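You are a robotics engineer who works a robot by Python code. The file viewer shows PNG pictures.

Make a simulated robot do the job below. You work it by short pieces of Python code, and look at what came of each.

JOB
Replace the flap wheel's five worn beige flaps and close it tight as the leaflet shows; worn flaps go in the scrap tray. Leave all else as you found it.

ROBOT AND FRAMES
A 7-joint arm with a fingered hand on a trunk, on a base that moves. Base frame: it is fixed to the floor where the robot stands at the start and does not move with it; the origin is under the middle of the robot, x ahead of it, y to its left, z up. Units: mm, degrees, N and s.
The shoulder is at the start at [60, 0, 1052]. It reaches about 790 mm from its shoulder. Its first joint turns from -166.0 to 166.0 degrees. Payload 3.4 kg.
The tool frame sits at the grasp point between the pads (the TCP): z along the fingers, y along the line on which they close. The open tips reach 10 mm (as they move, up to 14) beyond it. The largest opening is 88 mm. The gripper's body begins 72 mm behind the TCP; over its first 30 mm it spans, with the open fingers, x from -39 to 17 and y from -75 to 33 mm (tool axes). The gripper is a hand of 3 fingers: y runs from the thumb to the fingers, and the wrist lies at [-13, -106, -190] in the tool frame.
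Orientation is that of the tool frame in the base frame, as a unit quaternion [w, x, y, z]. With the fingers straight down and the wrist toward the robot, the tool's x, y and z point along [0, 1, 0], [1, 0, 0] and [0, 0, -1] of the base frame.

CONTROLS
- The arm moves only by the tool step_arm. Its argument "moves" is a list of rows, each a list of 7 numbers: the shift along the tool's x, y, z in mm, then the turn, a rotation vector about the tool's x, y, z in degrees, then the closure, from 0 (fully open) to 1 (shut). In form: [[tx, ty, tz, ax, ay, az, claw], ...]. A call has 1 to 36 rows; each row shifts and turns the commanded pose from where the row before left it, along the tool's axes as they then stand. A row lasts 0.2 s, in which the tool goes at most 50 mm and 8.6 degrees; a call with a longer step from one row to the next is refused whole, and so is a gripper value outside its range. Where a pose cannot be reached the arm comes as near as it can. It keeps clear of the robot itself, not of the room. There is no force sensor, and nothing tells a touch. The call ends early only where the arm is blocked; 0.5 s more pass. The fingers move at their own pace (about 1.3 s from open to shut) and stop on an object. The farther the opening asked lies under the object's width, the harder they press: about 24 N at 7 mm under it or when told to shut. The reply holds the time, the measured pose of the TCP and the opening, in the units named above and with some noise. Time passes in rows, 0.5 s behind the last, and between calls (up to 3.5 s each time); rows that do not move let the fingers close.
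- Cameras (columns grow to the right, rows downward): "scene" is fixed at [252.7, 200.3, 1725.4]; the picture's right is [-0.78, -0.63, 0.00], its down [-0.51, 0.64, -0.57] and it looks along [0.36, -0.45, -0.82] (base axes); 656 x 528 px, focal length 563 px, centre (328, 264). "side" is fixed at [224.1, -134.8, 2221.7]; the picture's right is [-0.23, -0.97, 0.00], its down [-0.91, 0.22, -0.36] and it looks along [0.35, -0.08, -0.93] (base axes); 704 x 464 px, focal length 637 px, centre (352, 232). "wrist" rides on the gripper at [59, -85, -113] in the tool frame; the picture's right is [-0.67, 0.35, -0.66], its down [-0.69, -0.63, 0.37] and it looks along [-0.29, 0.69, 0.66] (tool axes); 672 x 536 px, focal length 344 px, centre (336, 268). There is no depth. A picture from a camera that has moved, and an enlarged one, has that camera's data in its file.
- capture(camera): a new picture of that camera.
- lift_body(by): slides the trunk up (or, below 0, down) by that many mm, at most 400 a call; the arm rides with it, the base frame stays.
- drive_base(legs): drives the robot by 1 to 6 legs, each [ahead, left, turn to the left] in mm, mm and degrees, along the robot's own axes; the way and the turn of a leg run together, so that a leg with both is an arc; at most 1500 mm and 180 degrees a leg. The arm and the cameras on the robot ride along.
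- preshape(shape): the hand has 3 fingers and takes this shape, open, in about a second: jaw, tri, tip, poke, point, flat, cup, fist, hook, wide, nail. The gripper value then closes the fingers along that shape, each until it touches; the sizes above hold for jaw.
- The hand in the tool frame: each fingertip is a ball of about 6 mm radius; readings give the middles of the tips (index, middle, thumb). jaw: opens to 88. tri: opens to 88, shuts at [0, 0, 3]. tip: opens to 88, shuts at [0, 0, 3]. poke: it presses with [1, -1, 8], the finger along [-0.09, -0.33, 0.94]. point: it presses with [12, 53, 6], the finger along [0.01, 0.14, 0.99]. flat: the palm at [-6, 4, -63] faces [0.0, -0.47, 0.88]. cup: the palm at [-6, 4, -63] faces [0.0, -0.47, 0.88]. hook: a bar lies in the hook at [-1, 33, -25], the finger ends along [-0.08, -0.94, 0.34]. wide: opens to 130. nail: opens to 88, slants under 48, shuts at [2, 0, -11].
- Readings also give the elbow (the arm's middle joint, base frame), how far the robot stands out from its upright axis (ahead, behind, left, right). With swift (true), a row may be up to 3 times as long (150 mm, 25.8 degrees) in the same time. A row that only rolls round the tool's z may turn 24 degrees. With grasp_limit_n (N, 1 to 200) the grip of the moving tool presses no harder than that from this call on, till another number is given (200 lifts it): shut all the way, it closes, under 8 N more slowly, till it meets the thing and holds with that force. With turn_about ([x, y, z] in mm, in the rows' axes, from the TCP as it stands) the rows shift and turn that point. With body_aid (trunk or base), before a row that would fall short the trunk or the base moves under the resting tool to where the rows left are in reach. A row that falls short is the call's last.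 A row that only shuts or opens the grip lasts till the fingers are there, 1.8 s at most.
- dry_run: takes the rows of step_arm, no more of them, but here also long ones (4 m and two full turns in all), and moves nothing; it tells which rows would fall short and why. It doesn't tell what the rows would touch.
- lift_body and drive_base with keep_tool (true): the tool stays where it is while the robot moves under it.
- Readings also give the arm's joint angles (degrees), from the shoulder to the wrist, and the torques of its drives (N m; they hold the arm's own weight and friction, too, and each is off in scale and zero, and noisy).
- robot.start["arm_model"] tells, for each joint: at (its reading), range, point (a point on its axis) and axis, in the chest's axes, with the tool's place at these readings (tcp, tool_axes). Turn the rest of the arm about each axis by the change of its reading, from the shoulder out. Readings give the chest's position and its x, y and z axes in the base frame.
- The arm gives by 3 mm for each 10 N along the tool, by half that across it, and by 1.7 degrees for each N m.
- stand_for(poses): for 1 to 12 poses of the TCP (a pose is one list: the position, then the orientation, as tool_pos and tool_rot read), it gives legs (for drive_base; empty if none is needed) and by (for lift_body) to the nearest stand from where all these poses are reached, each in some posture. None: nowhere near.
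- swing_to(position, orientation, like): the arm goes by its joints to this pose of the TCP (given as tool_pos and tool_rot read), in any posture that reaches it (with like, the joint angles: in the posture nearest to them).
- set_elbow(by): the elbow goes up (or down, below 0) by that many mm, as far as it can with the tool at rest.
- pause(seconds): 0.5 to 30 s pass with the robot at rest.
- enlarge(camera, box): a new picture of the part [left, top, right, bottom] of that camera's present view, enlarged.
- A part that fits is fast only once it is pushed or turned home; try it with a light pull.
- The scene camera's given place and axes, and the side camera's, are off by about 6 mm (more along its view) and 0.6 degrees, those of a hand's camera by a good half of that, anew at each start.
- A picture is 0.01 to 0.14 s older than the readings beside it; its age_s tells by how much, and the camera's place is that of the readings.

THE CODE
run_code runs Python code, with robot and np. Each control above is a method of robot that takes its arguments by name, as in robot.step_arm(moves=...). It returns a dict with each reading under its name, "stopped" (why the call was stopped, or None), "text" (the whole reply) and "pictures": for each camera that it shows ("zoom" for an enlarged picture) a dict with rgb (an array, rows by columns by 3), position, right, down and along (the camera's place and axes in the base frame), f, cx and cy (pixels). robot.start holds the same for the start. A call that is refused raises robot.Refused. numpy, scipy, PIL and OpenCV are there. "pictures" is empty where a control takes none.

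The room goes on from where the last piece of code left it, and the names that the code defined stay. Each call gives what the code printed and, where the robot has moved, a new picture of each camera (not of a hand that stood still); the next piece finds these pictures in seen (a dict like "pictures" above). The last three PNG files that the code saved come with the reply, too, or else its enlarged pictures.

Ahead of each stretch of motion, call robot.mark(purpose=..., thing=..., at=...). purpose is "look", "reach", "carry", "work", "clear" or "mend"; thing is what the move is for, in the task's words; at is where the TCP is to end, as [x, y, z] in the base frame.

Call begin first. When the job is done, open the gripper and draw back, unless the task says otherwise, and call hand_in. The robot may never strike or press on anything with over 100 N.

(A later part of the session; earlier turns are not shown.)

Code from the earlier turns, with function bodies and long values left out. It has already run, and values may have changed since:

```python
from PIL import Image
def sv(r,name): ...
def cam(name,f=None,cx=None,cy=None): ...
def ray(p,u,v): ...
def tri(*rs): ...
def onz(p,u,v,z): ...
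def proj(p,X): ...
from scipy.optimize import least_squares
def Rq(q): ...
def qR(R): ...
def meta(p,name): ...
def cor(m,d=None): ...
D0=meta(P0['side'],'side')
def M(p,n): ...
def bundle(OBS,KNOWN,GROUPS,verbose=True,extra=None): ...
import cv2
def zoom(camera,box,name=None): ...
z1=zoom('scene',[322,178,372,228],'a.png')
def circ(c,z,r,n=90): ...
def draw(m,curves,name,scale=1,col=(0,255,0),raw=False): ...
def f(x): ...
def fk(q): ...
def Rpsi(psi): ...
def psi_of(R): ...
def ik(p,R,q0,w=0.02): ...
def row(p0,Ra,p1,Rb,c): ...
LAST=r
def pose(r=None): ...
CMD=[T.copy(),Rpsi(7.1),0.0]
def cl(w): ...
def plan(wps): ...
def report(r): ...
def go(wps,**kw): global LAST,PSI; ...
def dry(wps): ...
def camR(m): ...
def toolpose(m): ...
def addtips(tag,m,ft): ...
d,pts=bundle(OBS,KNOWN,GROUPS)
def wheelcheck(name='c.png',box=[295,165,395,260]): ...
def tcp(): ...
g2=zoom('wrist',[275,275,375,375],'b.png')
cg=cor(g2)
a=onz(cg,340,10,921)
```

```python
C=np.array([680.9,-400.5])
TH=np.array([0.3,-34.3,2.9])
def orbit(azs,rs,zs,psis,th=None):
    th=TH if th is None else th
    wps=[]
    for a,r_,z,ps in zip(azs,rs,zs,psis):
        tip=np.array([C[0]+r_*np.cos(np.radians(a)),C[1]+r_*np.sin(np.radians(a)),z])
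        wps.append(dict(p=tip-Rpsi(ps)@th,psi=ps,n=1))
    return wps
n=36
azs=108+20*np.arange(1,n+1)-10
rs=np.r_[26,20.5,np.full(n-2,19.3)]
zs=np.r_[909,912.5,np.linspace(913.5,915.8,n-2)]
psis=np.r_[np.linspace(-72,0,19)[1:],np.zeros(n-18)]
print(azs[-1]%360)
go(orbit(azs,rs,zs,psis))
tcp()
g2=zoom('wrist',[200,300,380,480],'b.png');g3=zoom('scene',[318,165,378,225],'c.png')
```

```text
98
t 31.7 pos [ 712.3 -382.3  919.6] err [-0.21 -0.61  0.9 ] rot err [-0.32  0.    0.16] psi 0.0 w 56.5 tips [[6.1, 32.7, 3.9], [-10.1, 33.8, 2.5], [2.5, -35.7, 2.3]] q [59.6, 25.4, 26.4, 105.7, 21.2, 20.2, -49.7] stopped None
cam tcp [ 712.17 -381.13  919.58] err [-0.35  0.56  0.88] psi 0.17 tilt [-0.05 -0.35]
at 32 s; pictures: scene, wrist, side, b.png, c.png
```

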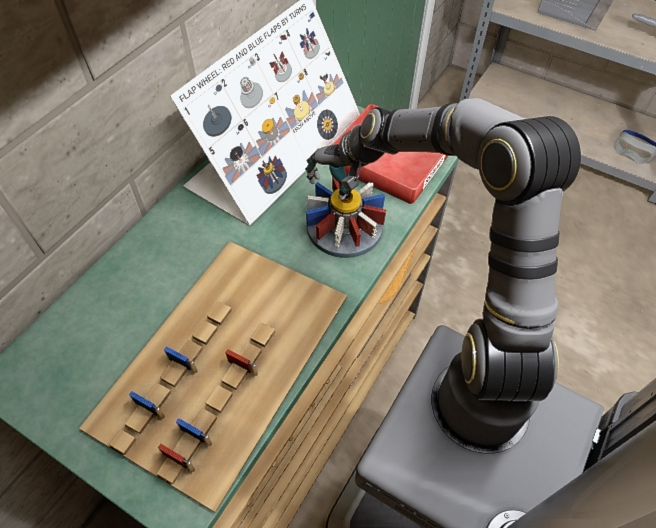

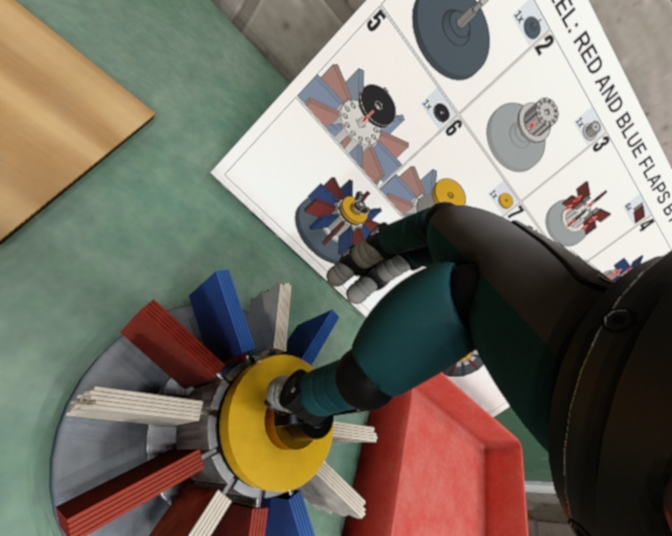

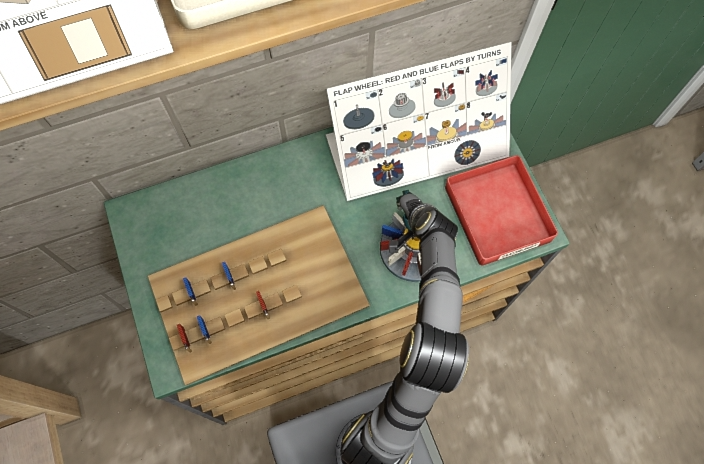

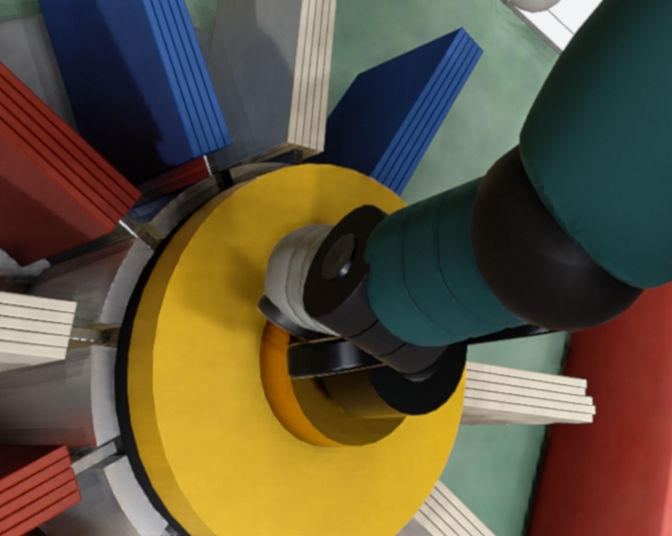

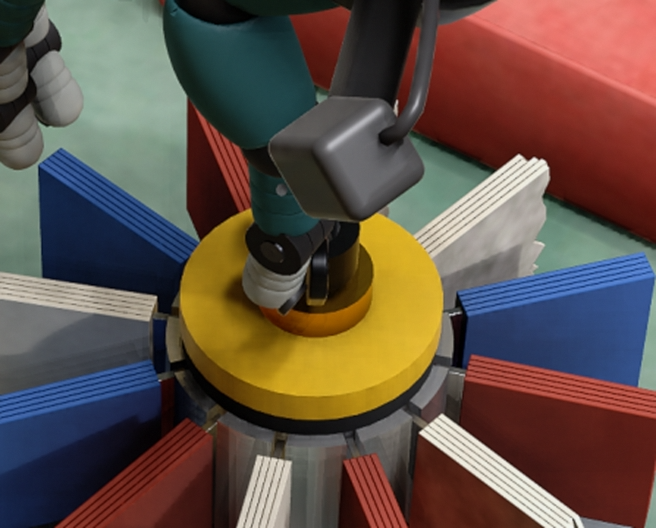

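```python
g4=zoom('wrist',[260,385,350,465])
draw(g4,[circ(C,889.7,29.35),circ(C,897.3,12.8),circ(C,908.4+4,9.65),circ(C,897.3+4,9.65)],'a.png')
g5=zoom('scene',[332,180,362,210])
draw(g5,[circ([680.8,-400.66],897.3,12.8),circ([680.8,-400.66],897.3+4,9.65)],'b.png')
Image.fromarray(g5['rgb']).save('c.png')
```

```text
at 32 s; pictures: a.png, b.png, c.png
```

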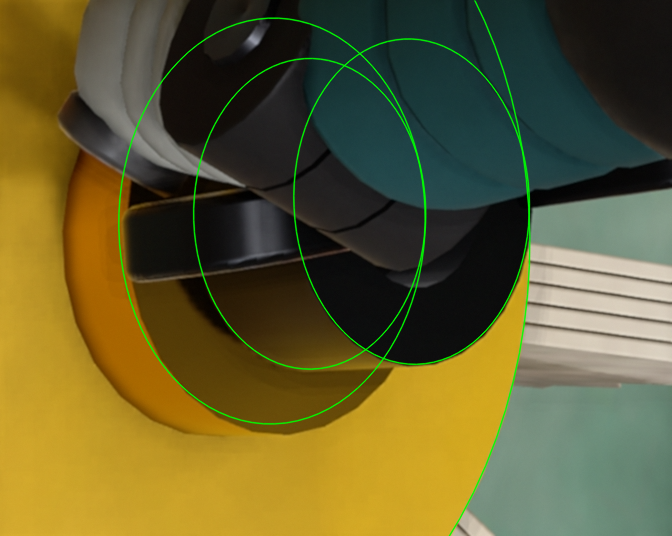

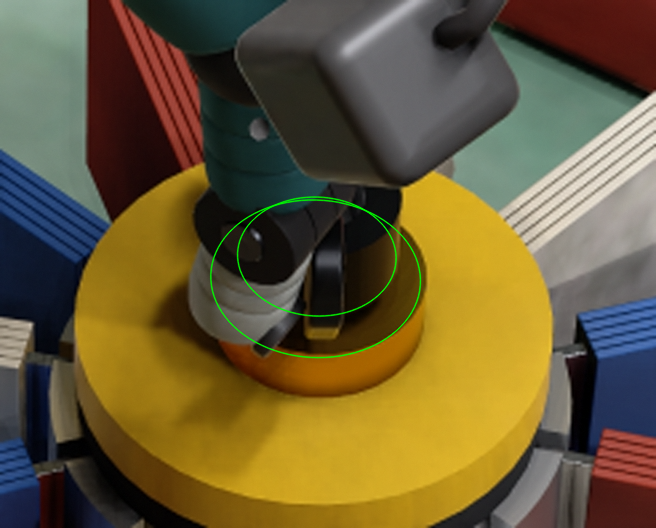

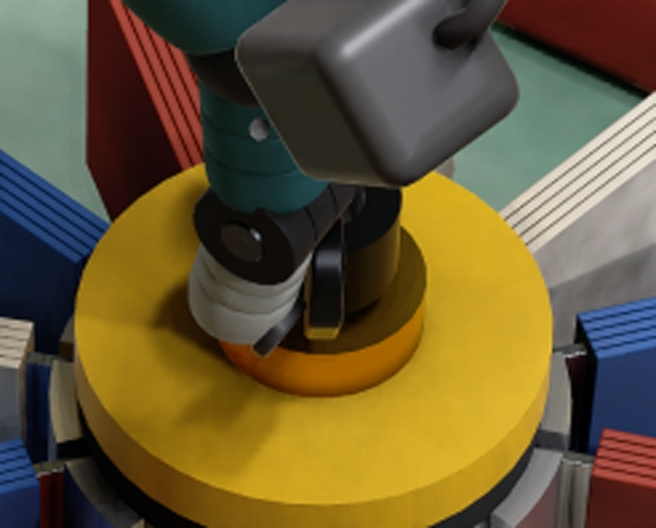

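```python
n=34
azs=98+20*np.arange(1,n+1)
go(orbit(azs,np.full(n,19.3),np.linspace(916,918.6,n),np.zeros(n)))
tcp()
g4=zoom('wrist',[250,350,370,470])
draw(g4,[circ(C,889.7,29.35),circ(C,908.4+6.8,9.65),circ(C,897.3+6.8,9.65)],'a.png')
g5=zoom('scene',[332,178,362,208])
draw(g5,[circ([680.8,-400.66],897.3,12.8),circ([680.8,-400.66],897.3+6.8,9.65)],'b.png')
Image.fromarray(g5['rgb']).save('c.png')
```

```text
t 39.2 pos [ 725.2 -386.7  920.5] err [-0.23 -2.27 -1.  ] rot err [-0.32  0.    0.16] psi 0.0 w 55.1 tips [[6.1, 32.7, 3.9], [-10.1, 33.8, 2.5], [0.0, -34.9, 1.7]] q [57.3, 27.3, 24.6, 102.2, 19.7, 21.3, -47.9] stopped None
cam tcp [ 724.62 -386.5   921.13] err [-0.81 -2.07 -0.37] psi 0.19 tilt [ 0.11 -0.35]
at 39 s; pictures: scene, wrist, side, a.png, b.png, c.png
```

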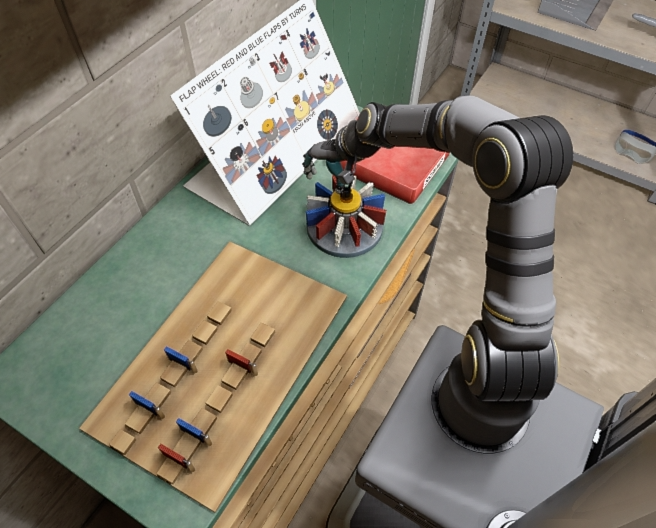

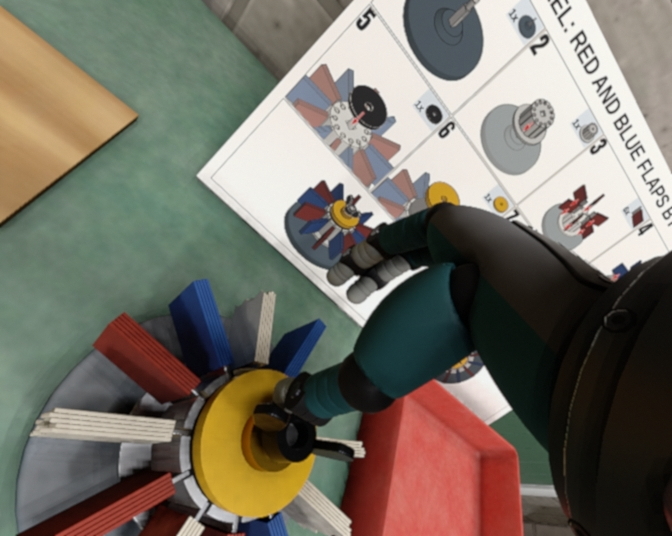

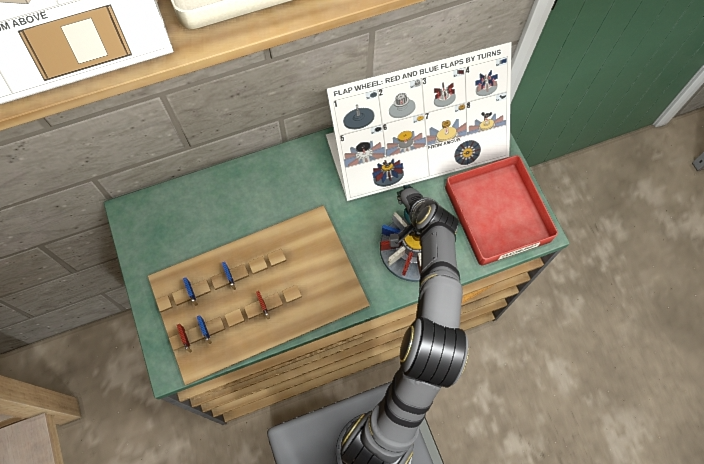

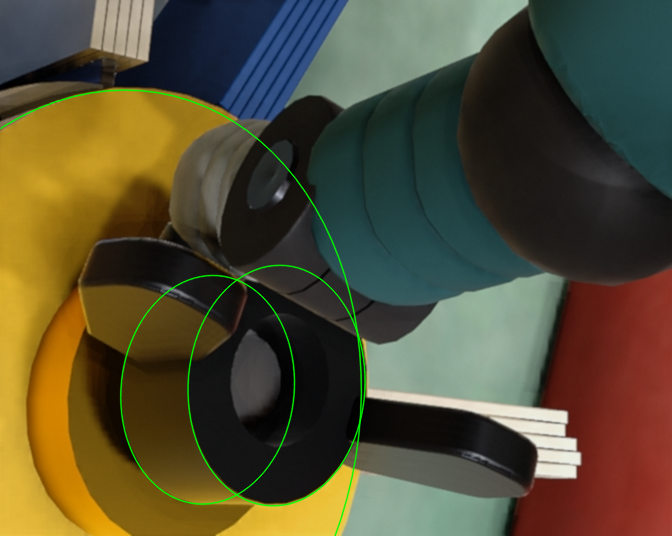

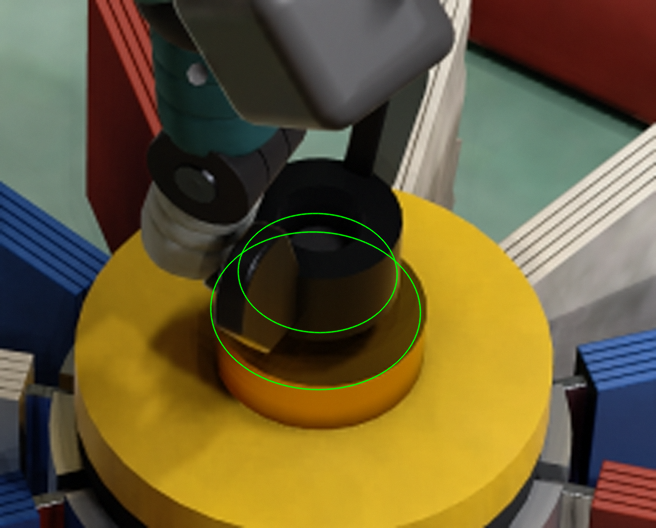

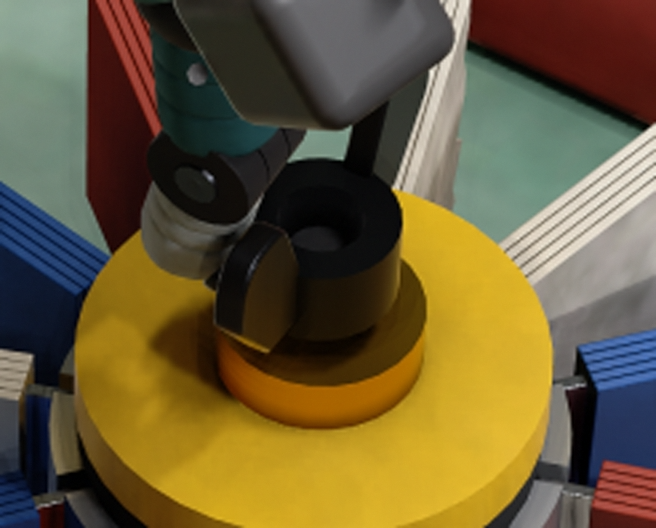

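```python
def fitcirc(obs,x0,fix={}):
    # obs: list of (meta,[pixels]); x0=[cx,cy,z,r]
    free=[i for i in range(4) if i not in fix]
    def full(v):
        x=np.array(x0,float);x[free]=v
        for k,val in fix.items(): x[k]=val
        return x
    def f(v):
        x=full(v);return [np.linalg.norm(onz(cor(m),*p,x[2])[:2]-x[:2])-x[3] for m,ps in obs for p in ps]
    s=least_squares(f,np.array(x0,float)[free]);return full(s.x),np.abs(s.fun).max().round(2)
print(fitcirc([(g5,[(330,159),(403,215),(329,278),(380,261),(382,176)])],[680.8,-400.66,915,9.65],{0:680.8,1:-400.66}))
print(fitcirc([(g5,[(330,159),(403,215),(329,278),(380,261),(382,176)])],[680.8,-400.66,915,9.65],{2:915}))
print(fitcirc([(g5,[(322,341),(370,326)])],[680.8,-400.66,904,9.65],{0:680.8,1:-400.66,3:9.65}))
print('spindle',onz(cor(g5),321,241,908.3))
print(fitcirc([(g4,[(188,395),(272,506),(366,385),(215,473),(335,468)])],[680.8,-400.66,915,9.65],{2:915}))
print(onz(cor(g4),240,382,908.3), onz(cor(g4),280,379,915))
```

```text
(array([ 680.8 , -400.66,  914.01,    9.86]), np.float64(0.29))
(array([ 679.97, -400.15,  915.  ,    9.65]), np.float64(0.21))
(array([ 680.8 , -400.66,  902.64,    9.65]), np.float64(0.08))
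spindle [ 681.44 -401.89  908.3 ]
(array([ 681.14, -400.51,  915.  ,    9.72]), np.float64(0.19))
[ 681.27 -400.72  908.3 ] [ 681.14 -400.47  915.  ]
at 39 s; pictures: none, as the robot has not moved
```

```python
def crop(m,box,scale):
    o=dict(m);l,t,r_,b=box
    o['rgb']=cv2.resize(np.ascontiguousarray(m['rgb'][t:b,l:r_]),None,fx=scale,fy=scale,interpolation=cv2.INTER_CUBIC)
    o['f']=m['f']*scale;o['cx']=(m['cx']-l)*scale;o['cy']=(m['cy']-t)*scale;return o
def gam(m,g=0.5):
    o=dict(m);o['rgb']=(255*(m['rgb']/255.)**g).astype(np.uint8);return o
c0=[680.8,-400.66]
k=gam(crop(g3,[270,190,400,350],5))
draw(k,[circ(c0,897.3+z,9.65)[35:65] for z in(3.25,)]+[circ(c0,908.4+z,9.65)[35:65] for z in(3.25,)],'a.png')
k=gam(crop(g5,[230,140,450,400],3))
draw(k,[circ(c0,897.3+z,9.65)[35:65] for z in(5.6,)]+[circ(c0,908.4+z,9.65)[35:65] for z in(5.6,)],'b.png')
k=gam(crop(z1,[250,90,410,280],4))
draw(k,[circ(c0,897.3+z,9.65)[35:65] for z in(0,)]+[circ(c0,908.4+z,9.65)[35:65] for z in(0,)],'c.png')
```

```text
at 39 s; pictures: a.png, b.png, c.png
```

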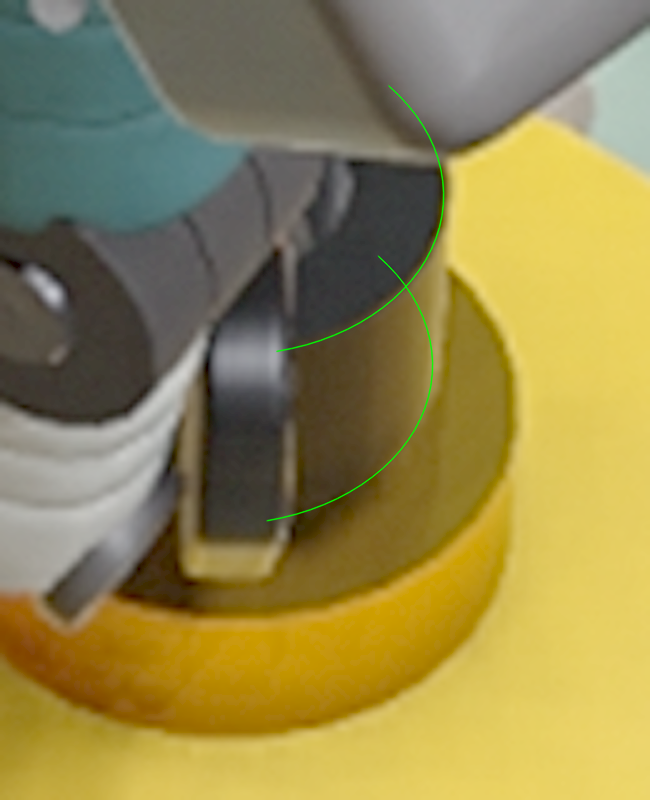

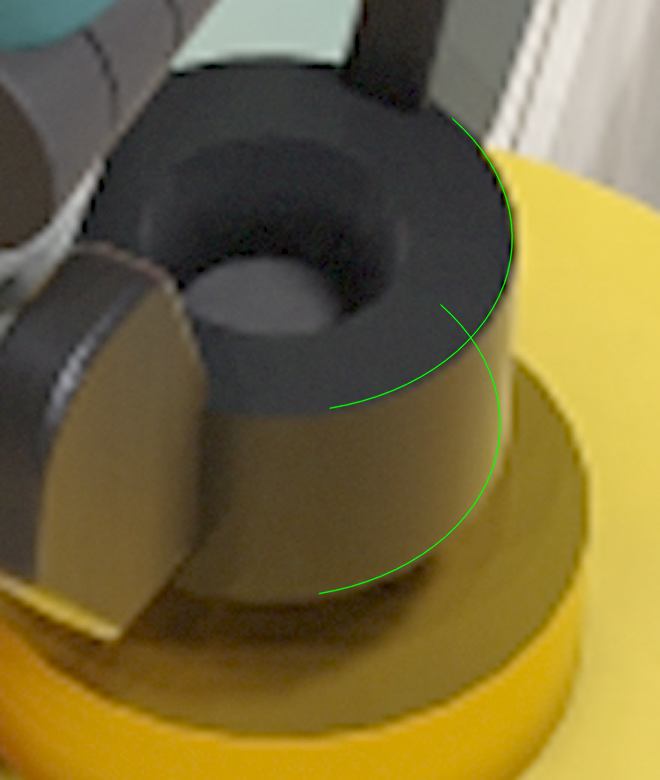

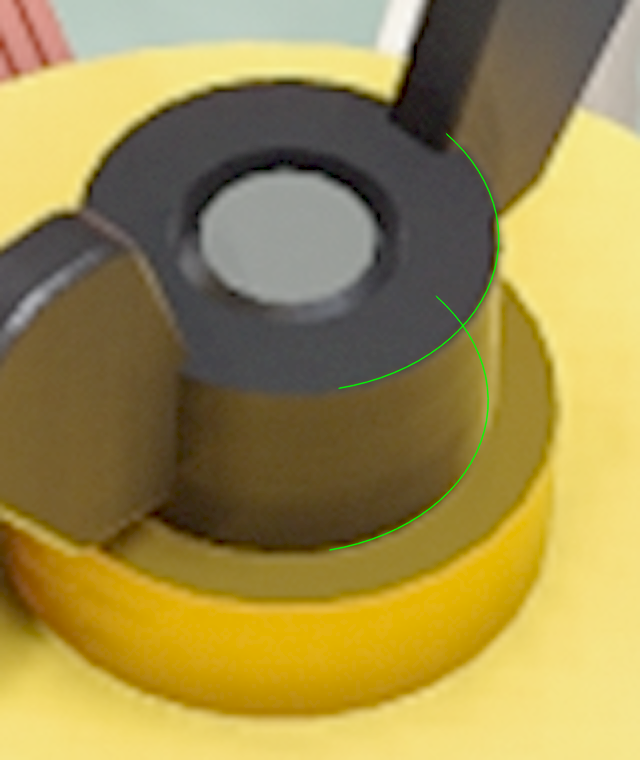

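```python
n=23
azs=58+458/23*np.arange(1,n+1)
psis=np.r_[np.zeros(n-16),np.linspace(0,-72,17)[1:]]
w=orbit(azs,np.full(n,19.3),np.linspace(918.3,919.6,n),psis)
w+=orbit([145,125],[24,30],[917,913],[-72,-72])+[dict(p=[C[0],C[1],913.5],n=1)]
go(w)
tcp()
g4=zoom('wrist',[270,265,390,385],'a.png')
Image.fromarray(gam(g4)['rgb']).save('b.png')
```

```text
t 44.8 pos [ 680.2 -402.2  915.7] err [-0.7 -1.7  2.2] rot err [-0.08 -0.24 -0.05] psi -72.0 w 55.1 tips [[6.1, 32.7, 3.9], [-10.1, 33.8, 2.5], [0.0, -34.9, 1.7]] q [-23.9, 34.7, -57.2, 108.7, -3.4, 28.3, 59.7] stopped None
cam tcp [ 678.31 -402.25  915.74] err [-2.59 -1.75  2.24] psi -71.96 tilt [ 0.4  -0.03]
at 45 s; pictures: scene, wrist, side, a.png, b.png
```

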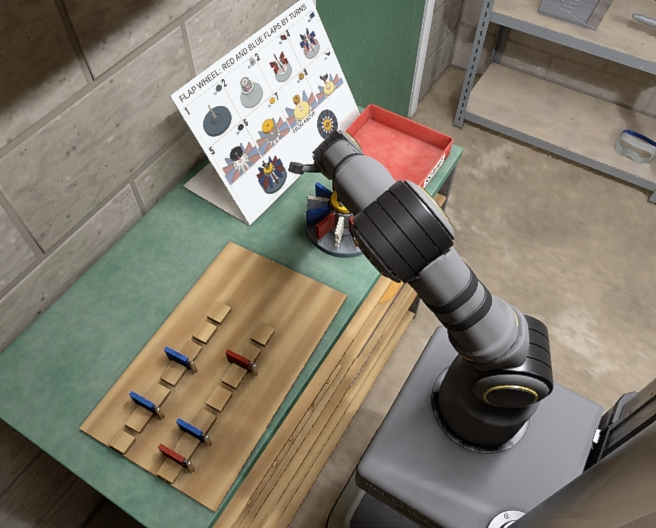

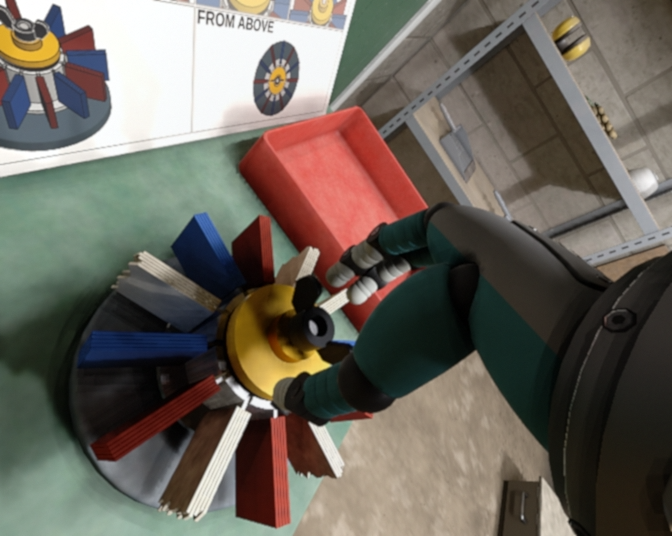

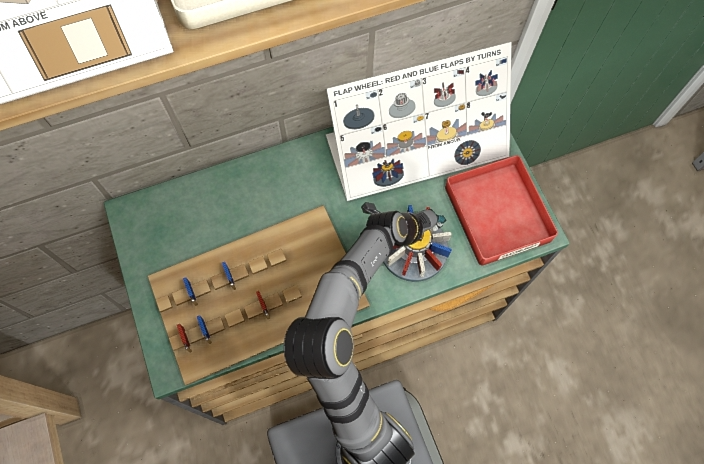

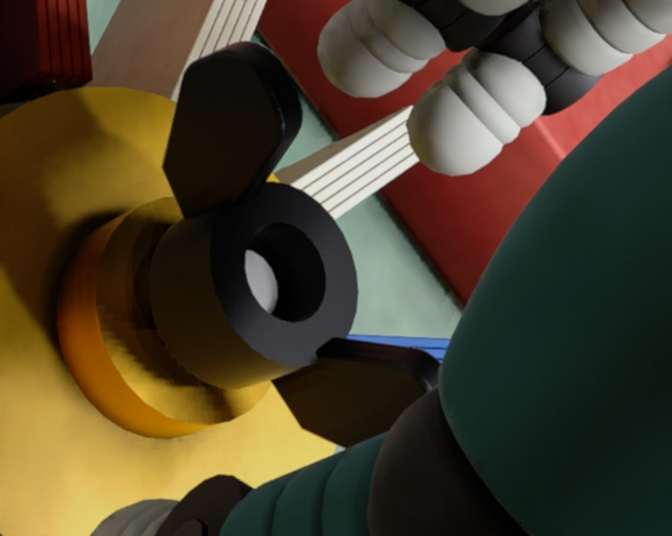

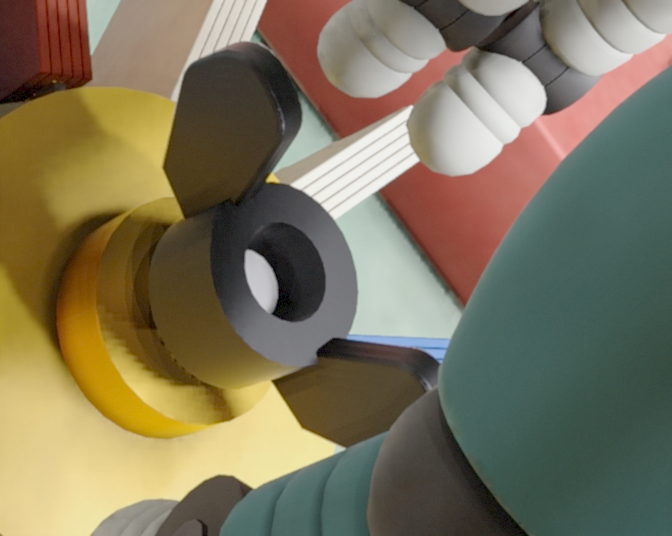

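```python
o=[(g4,[(212,262),(285,366),(357,285),(280,182),(232,330),(338,215)])]
print(fitcirc(o,[680.8,-400.66,915,9.65],{3:9.65}))
print(fitcirc(o,[680.8,-400.66,915.4,9.65],{2:915.4}))
g6=zoom('wrist',[60,190,400,536],'a.png')
print(proj(cor(g6),[pts[n] for n in['bluetip','redtip','blue2','red2','red3','red4','blue3']]))
draw(g6,[pts[n] for n in['bluetip','redtip','blue2','red2','red3','red4','blue3']]+[circ(C,889.7,29.35),circ(C,915.4,9.65)],'b.png')
T,R=toolpose(g4)
for t in LAST['fingertips']: print(proj(cor(g4),T+R@np.array(t)))
```

```text
(array([ 681.17, -398.05,  917.95,    9.65]), np.float64(0.51))
(array([ 680.61, -400.26,  915.4 ,    9.85]), np.float64(0.53))
[[290.47  37.05]
 [391.11  40.75]
 [561.35 244.78]
 [560.37 345.2 ]
 [419.45 525.54]
 [153.11 407.65]
 [119.85 236.21]]
[360.36  49.95]
[459.63 130.52]
[153.06 577.71]
at 45 s; pictures: a.png, b.png
```

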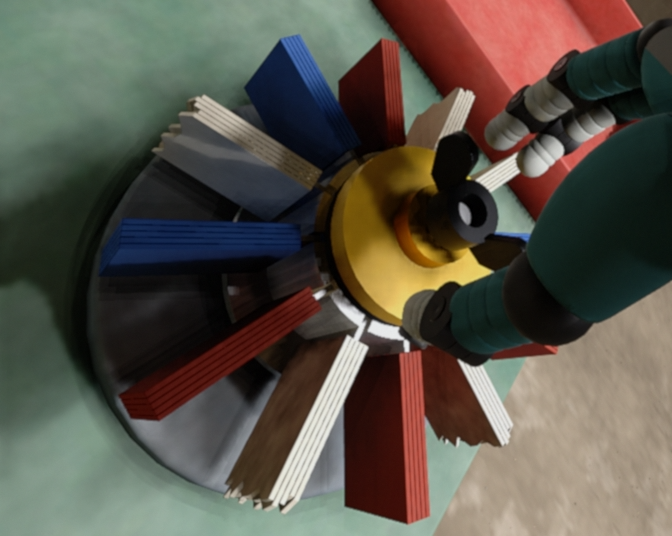

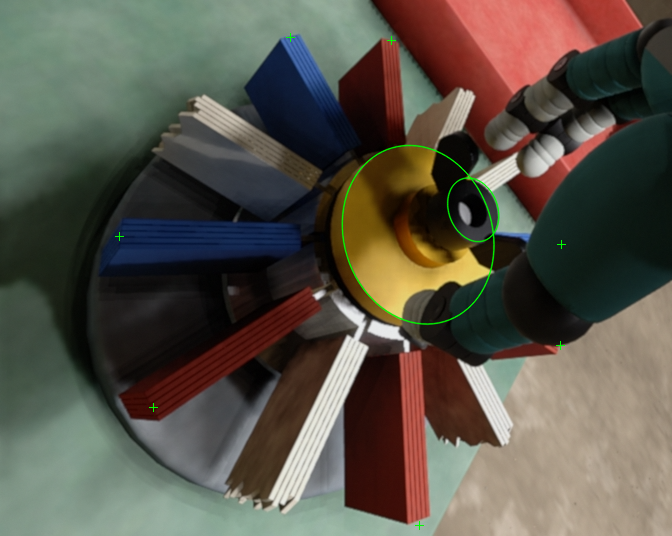

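```python
go([dict(p=[C[0]+0.8,C[1]+0.5,912.8],n=1,c=cl(45)),dict(c=1.0,n=1)],grasp_limit_n=9)
tcp();g1=zoom('wrist',[265,255,405,395],'a.png')
go([dict(p=[C[0],C[1],915.8],psi=108,w=20)])
tcp();g2=zoom('wrist',[265,255,405,395],'b.png');g3=zoom('scene',[325,170,370,215],'c.png')
```

```text
t 47.4 pos [ 680.  -400.1  915.9] err [-1.7 -0.1  3.1] rot err [-0.08 -0.24  0.06] psi -72.0 w 11.3 tips [[6.0, 11.8, 2.6], [-9.0, 7.9, 3.2], [-0.5, -13.1, 2.7]] q [-23.7, 34.9, -57.0, 108.5, -3.3, 28.4, 59.7] stopped None
cam tcp [ 679.99 -401.85  915.77] err [-1.71 -1.85  2.97] psi -71.94 tilt [ 0.32 -0.02]
t 50.1 pos [ 679.5 -401.4  917.2] err [-1.4 -0.9  1.4] rot err [ 0.26 -0.19  0.06] psi 108.0 w 13.3 tips [[5.1, 11.6, 3.0], [-9.0, 7.9, 3.2], [0.2, -14.0, 1.5]] q [52.1, 62.7, 29.5, 44.6, 0.9, 102.8, -132.3] stopped None
cam tcp [ 681.34 -399.54  918.33] err [0.44 0.96 2.53] psi 108.05 tilt [0.24 0.29]
at 50 s; pictures: scene, wrist, side, a.png, b.png, c.png
```

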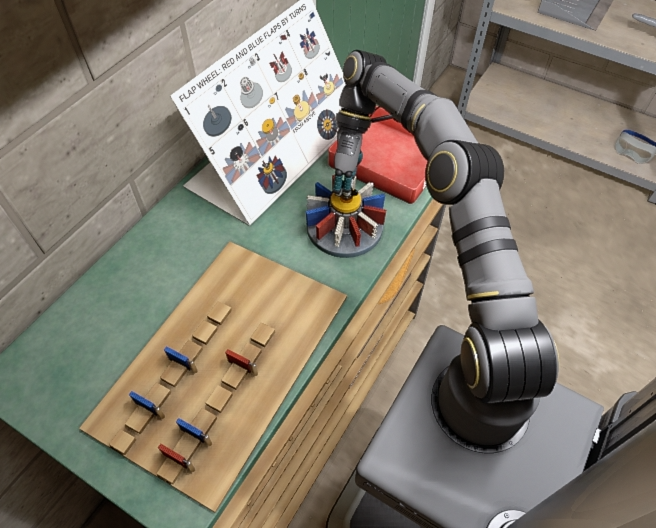

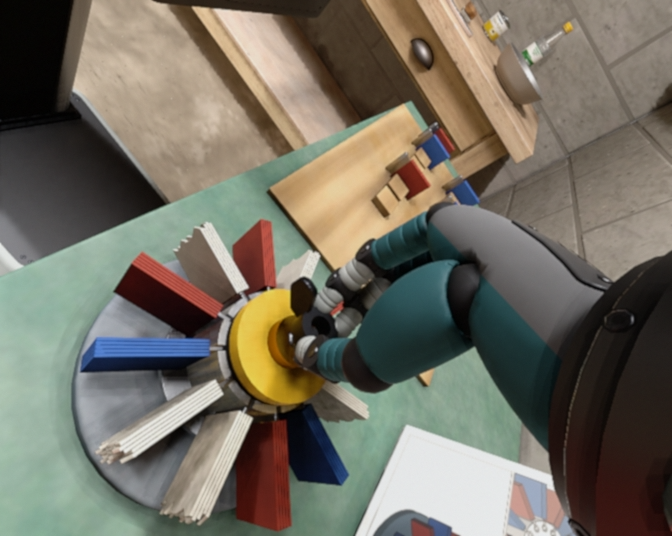

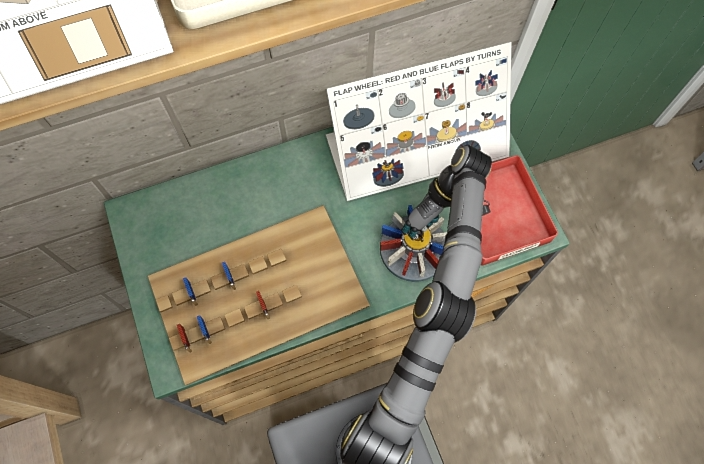

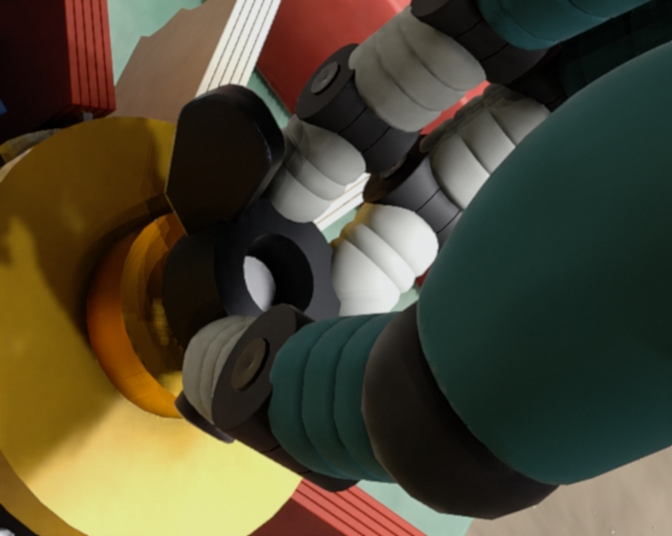

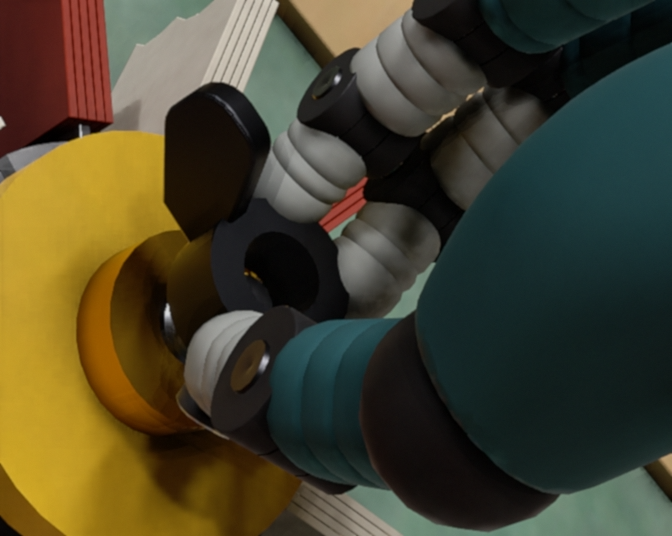

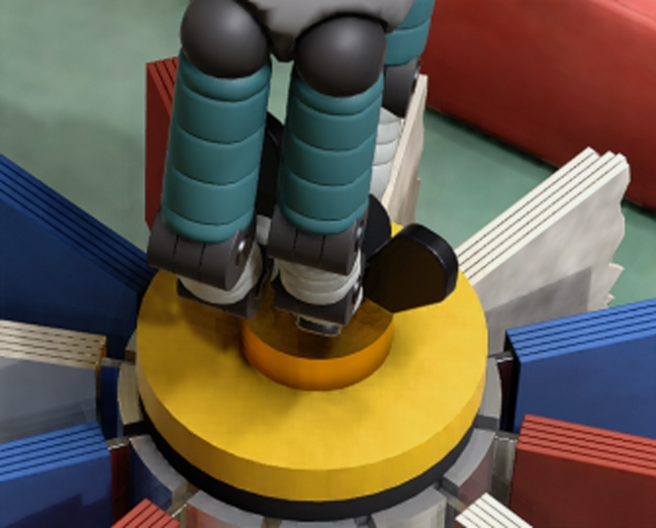

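```python
def rebase(m,k=1.0):
    T,R=toolpose(m);CMD[0]=CMD[0]+k*(T-CMD[0])
rebase(g2,0.8)
robot.mark(purpose='carry',thing='wing nut',at=[625,-195,820])
go([dict(d=[0,0,8],n=1),dict(d=[0,0,14],n=1),dict(p=[672,-380,955],psi=104,n=1)])
tcp();g2=zoom('wrist',[215,255,405,445],'a.png');g3=zoom('scene',[315,165,375,225],'b.png')
for u,v in[(277,257),(292,293),(302,295),(287,260)]: print(onz(cor(D0),u,v,820))
```

```text
t 51.2 pos [ 670.9 -382.2  953.9] err [-1.1 -2.2 -1.1] rot err [0.   0.   0.01] psi 104.0 w 13.3 tips [[5.1, 11.6, 3.0], [-9.0, 7.9, 3.2], [0.2, -14.0, 1.5]] q [55.0, 53.3, 31.0, 55.2, 4.6, 99.5, -127.1] stopped None
cam tcp [ 673.01 -380.81  954.11] err [ 1.01 -0.81 -0.89] psi 104.02 tilt [0.18 0.12]
[728.36 -85.38 820.  ]
[ 636.4 -102.   820. ]
[ 626.65 -122.99  820.  ]
[ 715.92 -106.37  820.  ]
at 51 s; pictures: scene, wrist, side, a.png, b.png
```

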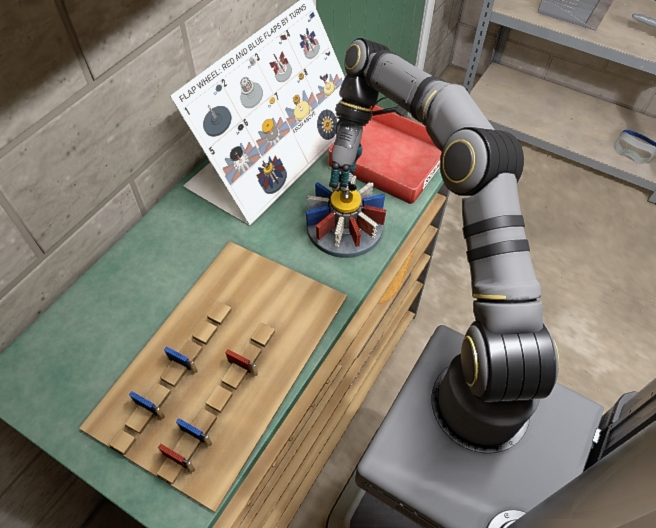

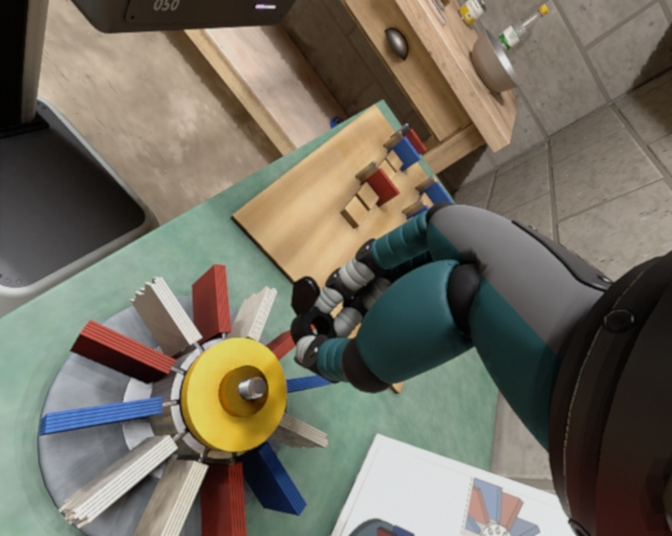

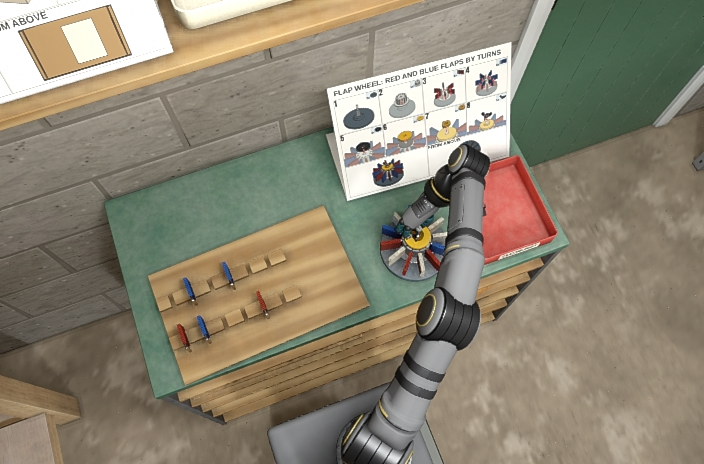

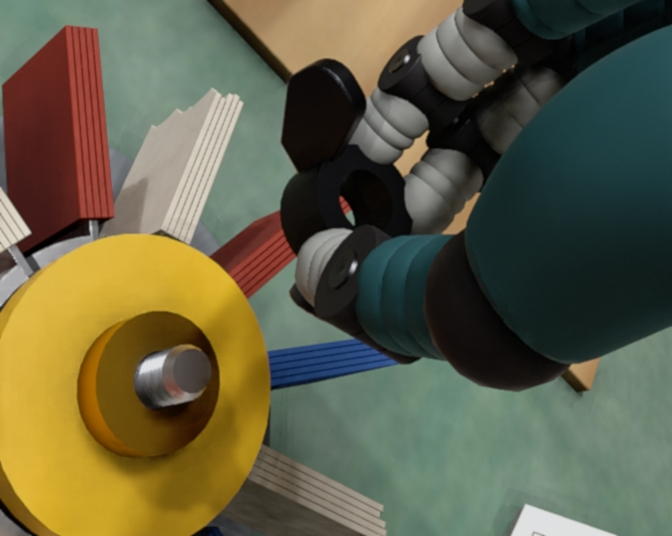

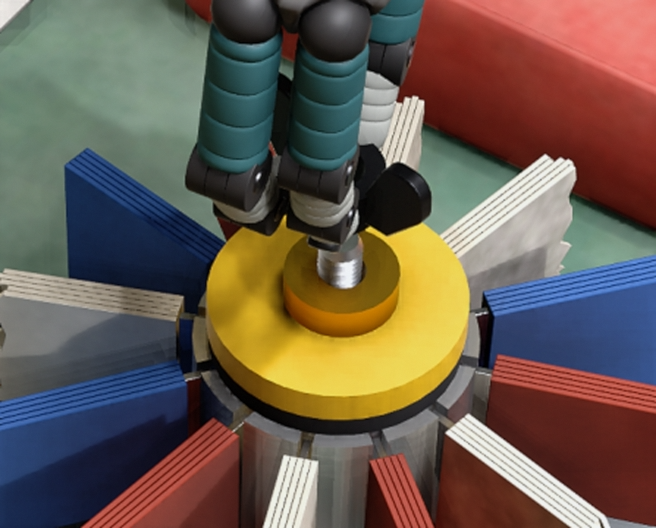

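```python
v3=zoom('wrist',[20,250,340,536],'a.png');v3b=g2;W3=meta(seen['wrist'],'wrist')
print(proj(cor(v3),[pts[n] for n in['spindle','bluetip','redtip','blue2','red2','red3','red4','blue3']]),proj(cor(v3b),pts['spindle']),proj(cor(W3),[pts['boardc1'],pts['boardc2']]))
NUT=np.array([622,-195.])
go([dict(p=[655,-310,955],psi=102,v=38),dict(p=[635,-240,915],psi=100,v=42),dict(p=[NUT[0],NUT[1],855],v=40),dict(p=[NUT[0],NUT[1],830],n=1),dict(p=[NUT[0],NUT[1],820],n=2)])
tcp();g2=zoom('wrist',[265,255,405,395],'b.png');g3=zoom('scene',[270,255,340,325],'c.png')
```

```text
[[479.85 249.01]
 [563.08 478.98]
 [446.83 581.45]
 [ 80.94 312.33]
 [153.71 134.6 ]
 [409.96  18.73]
 [583.87 134.39]
 [621.22 233.4 ]] [185.67 360.83] [[396.92 390.03]
 [232.06 213.06]]
t 53.4 pos [ 619.3 -194.5  818.9] err [-2.7  0.5 -1.1] rot err [ 0.13 -0.22  0.1 ] psi 100.0 w 10.7 tips [[5.1, 11.6, 3.0], [-9.4, 7.7, 4.0], [1.6, -13.8, 3.4]] q [51.1, 43.9, 34.9, 105.2, 12.6, 53.5, -122.9] stopped None
cam tcp [ 620.03 -192.76  821.12] err [-1.97  2.24  1.12] psi 100.11 tilt [0.08 0.15]
at 53 s; pictures: scene, wrist, side, a.png, b.png, c.png
```

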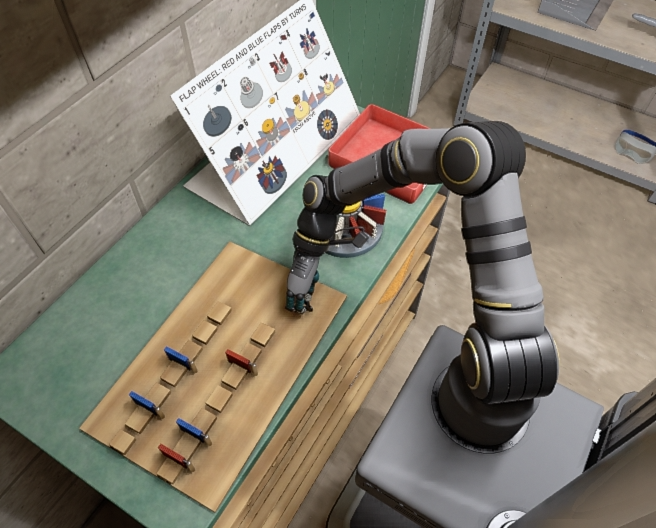

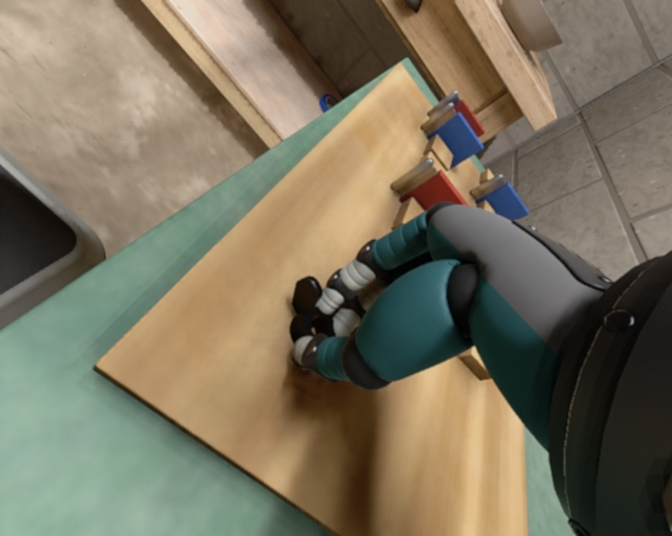

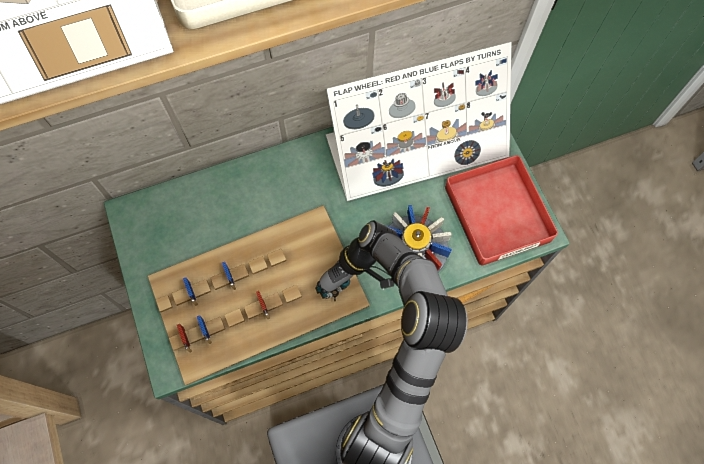

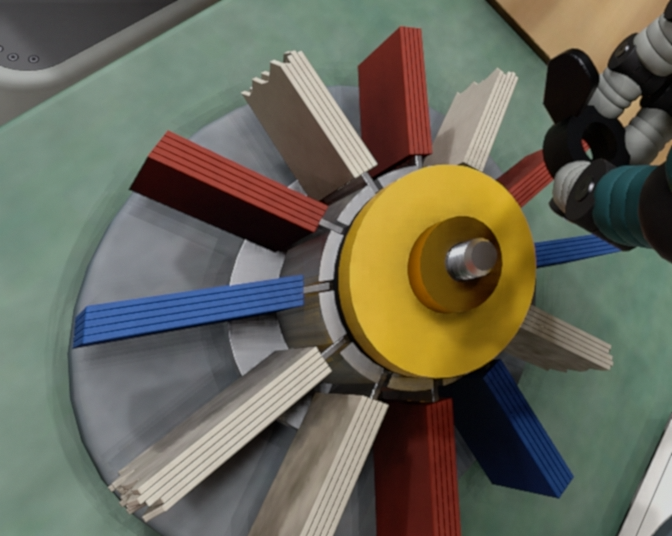

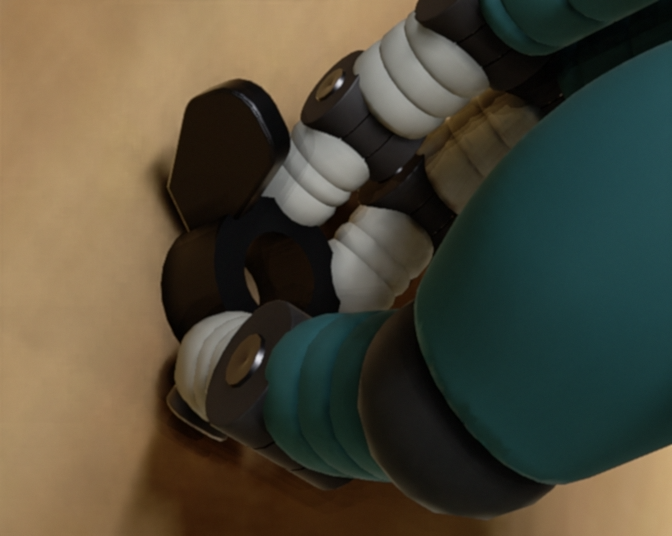

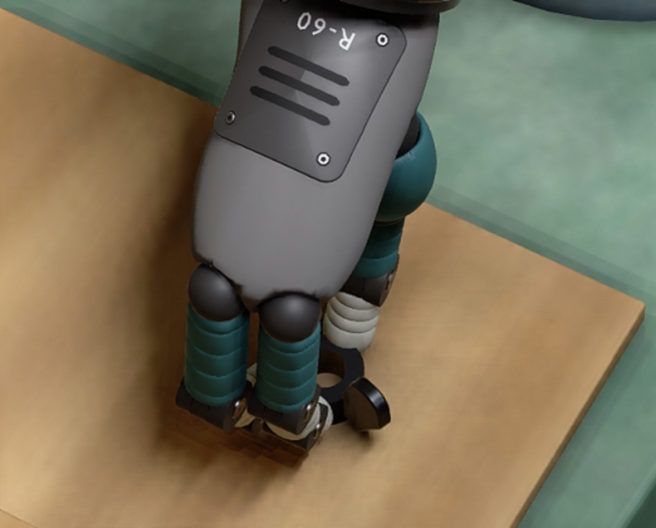

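```python
v4=zoom('wrist',[370,80,550,230],'a.png');W4=meta(seen['wrist'],'wrist')
robot.mark(purpose='clear',thing='wing nut',at=[622,-195,860])
go([dict(c=cl(34),n=1),dict(d=[0,0,14],n=1,c=cl(38))])
robot.mark(purpose='reach',thing='rubber disc with cover and washer',at=[681,-400.5,885])
CMD[0]=CMD[0]+np.array([-1.5,1,0])
go([dict(p=[626,-210,880],n=1,c=cl(48)),dict(p=[645,-275,930],n=2,c=cl(70)),dict(p=[674,-378,938],n=3,c=cl(78)),dict(p=[C[0],C[1],925],n=1),dict(p=[C[0],C[1],897],n=2)])
m=tcp();v5=zoom('wrist',[60,190,420,536],'b.png');g3=zoom('scene',[275,275,325,325],'c.png')
```

```text
t 55.4 pos [ 619.8 -196.3  833.4] err [-2.2 -1.3 -0.6] rot err [ 0.13 -0.22  0.1 ] psi 100.0 w 35.8 tips [[5.2, 24.7, 3.4], [-9.6, 25.2, 5.2], [0.2, -26.3, 2.1]] q [51.7, 41.9, 35.6, 105.4, 13.2, 55.1, -122.4] stopped None
t 57.8 pos [ 680.9 -403.9  895.7] err [ 0.  -3.4 -1.3] rot err [ 0.25 -0.21  0.1 ] psi 100.0 w 79.0 tips [[5.0, 44.7, 3.6], [-8.4, 44.4, 3.4], [0.1, -46.0, 2.8]] q [54.1, 62.2, 28.1, 49.6, 3.9, 95.6, -128.1] stopped None
cam tcp [ 682.5  -402.17  895.59] err [ 1.6  -1.67 -1.41] psi 100.04 tilt [0.12 0.13]
at 58 s; pictures: scene, wrist, side, a.png, b.png, c.png
```

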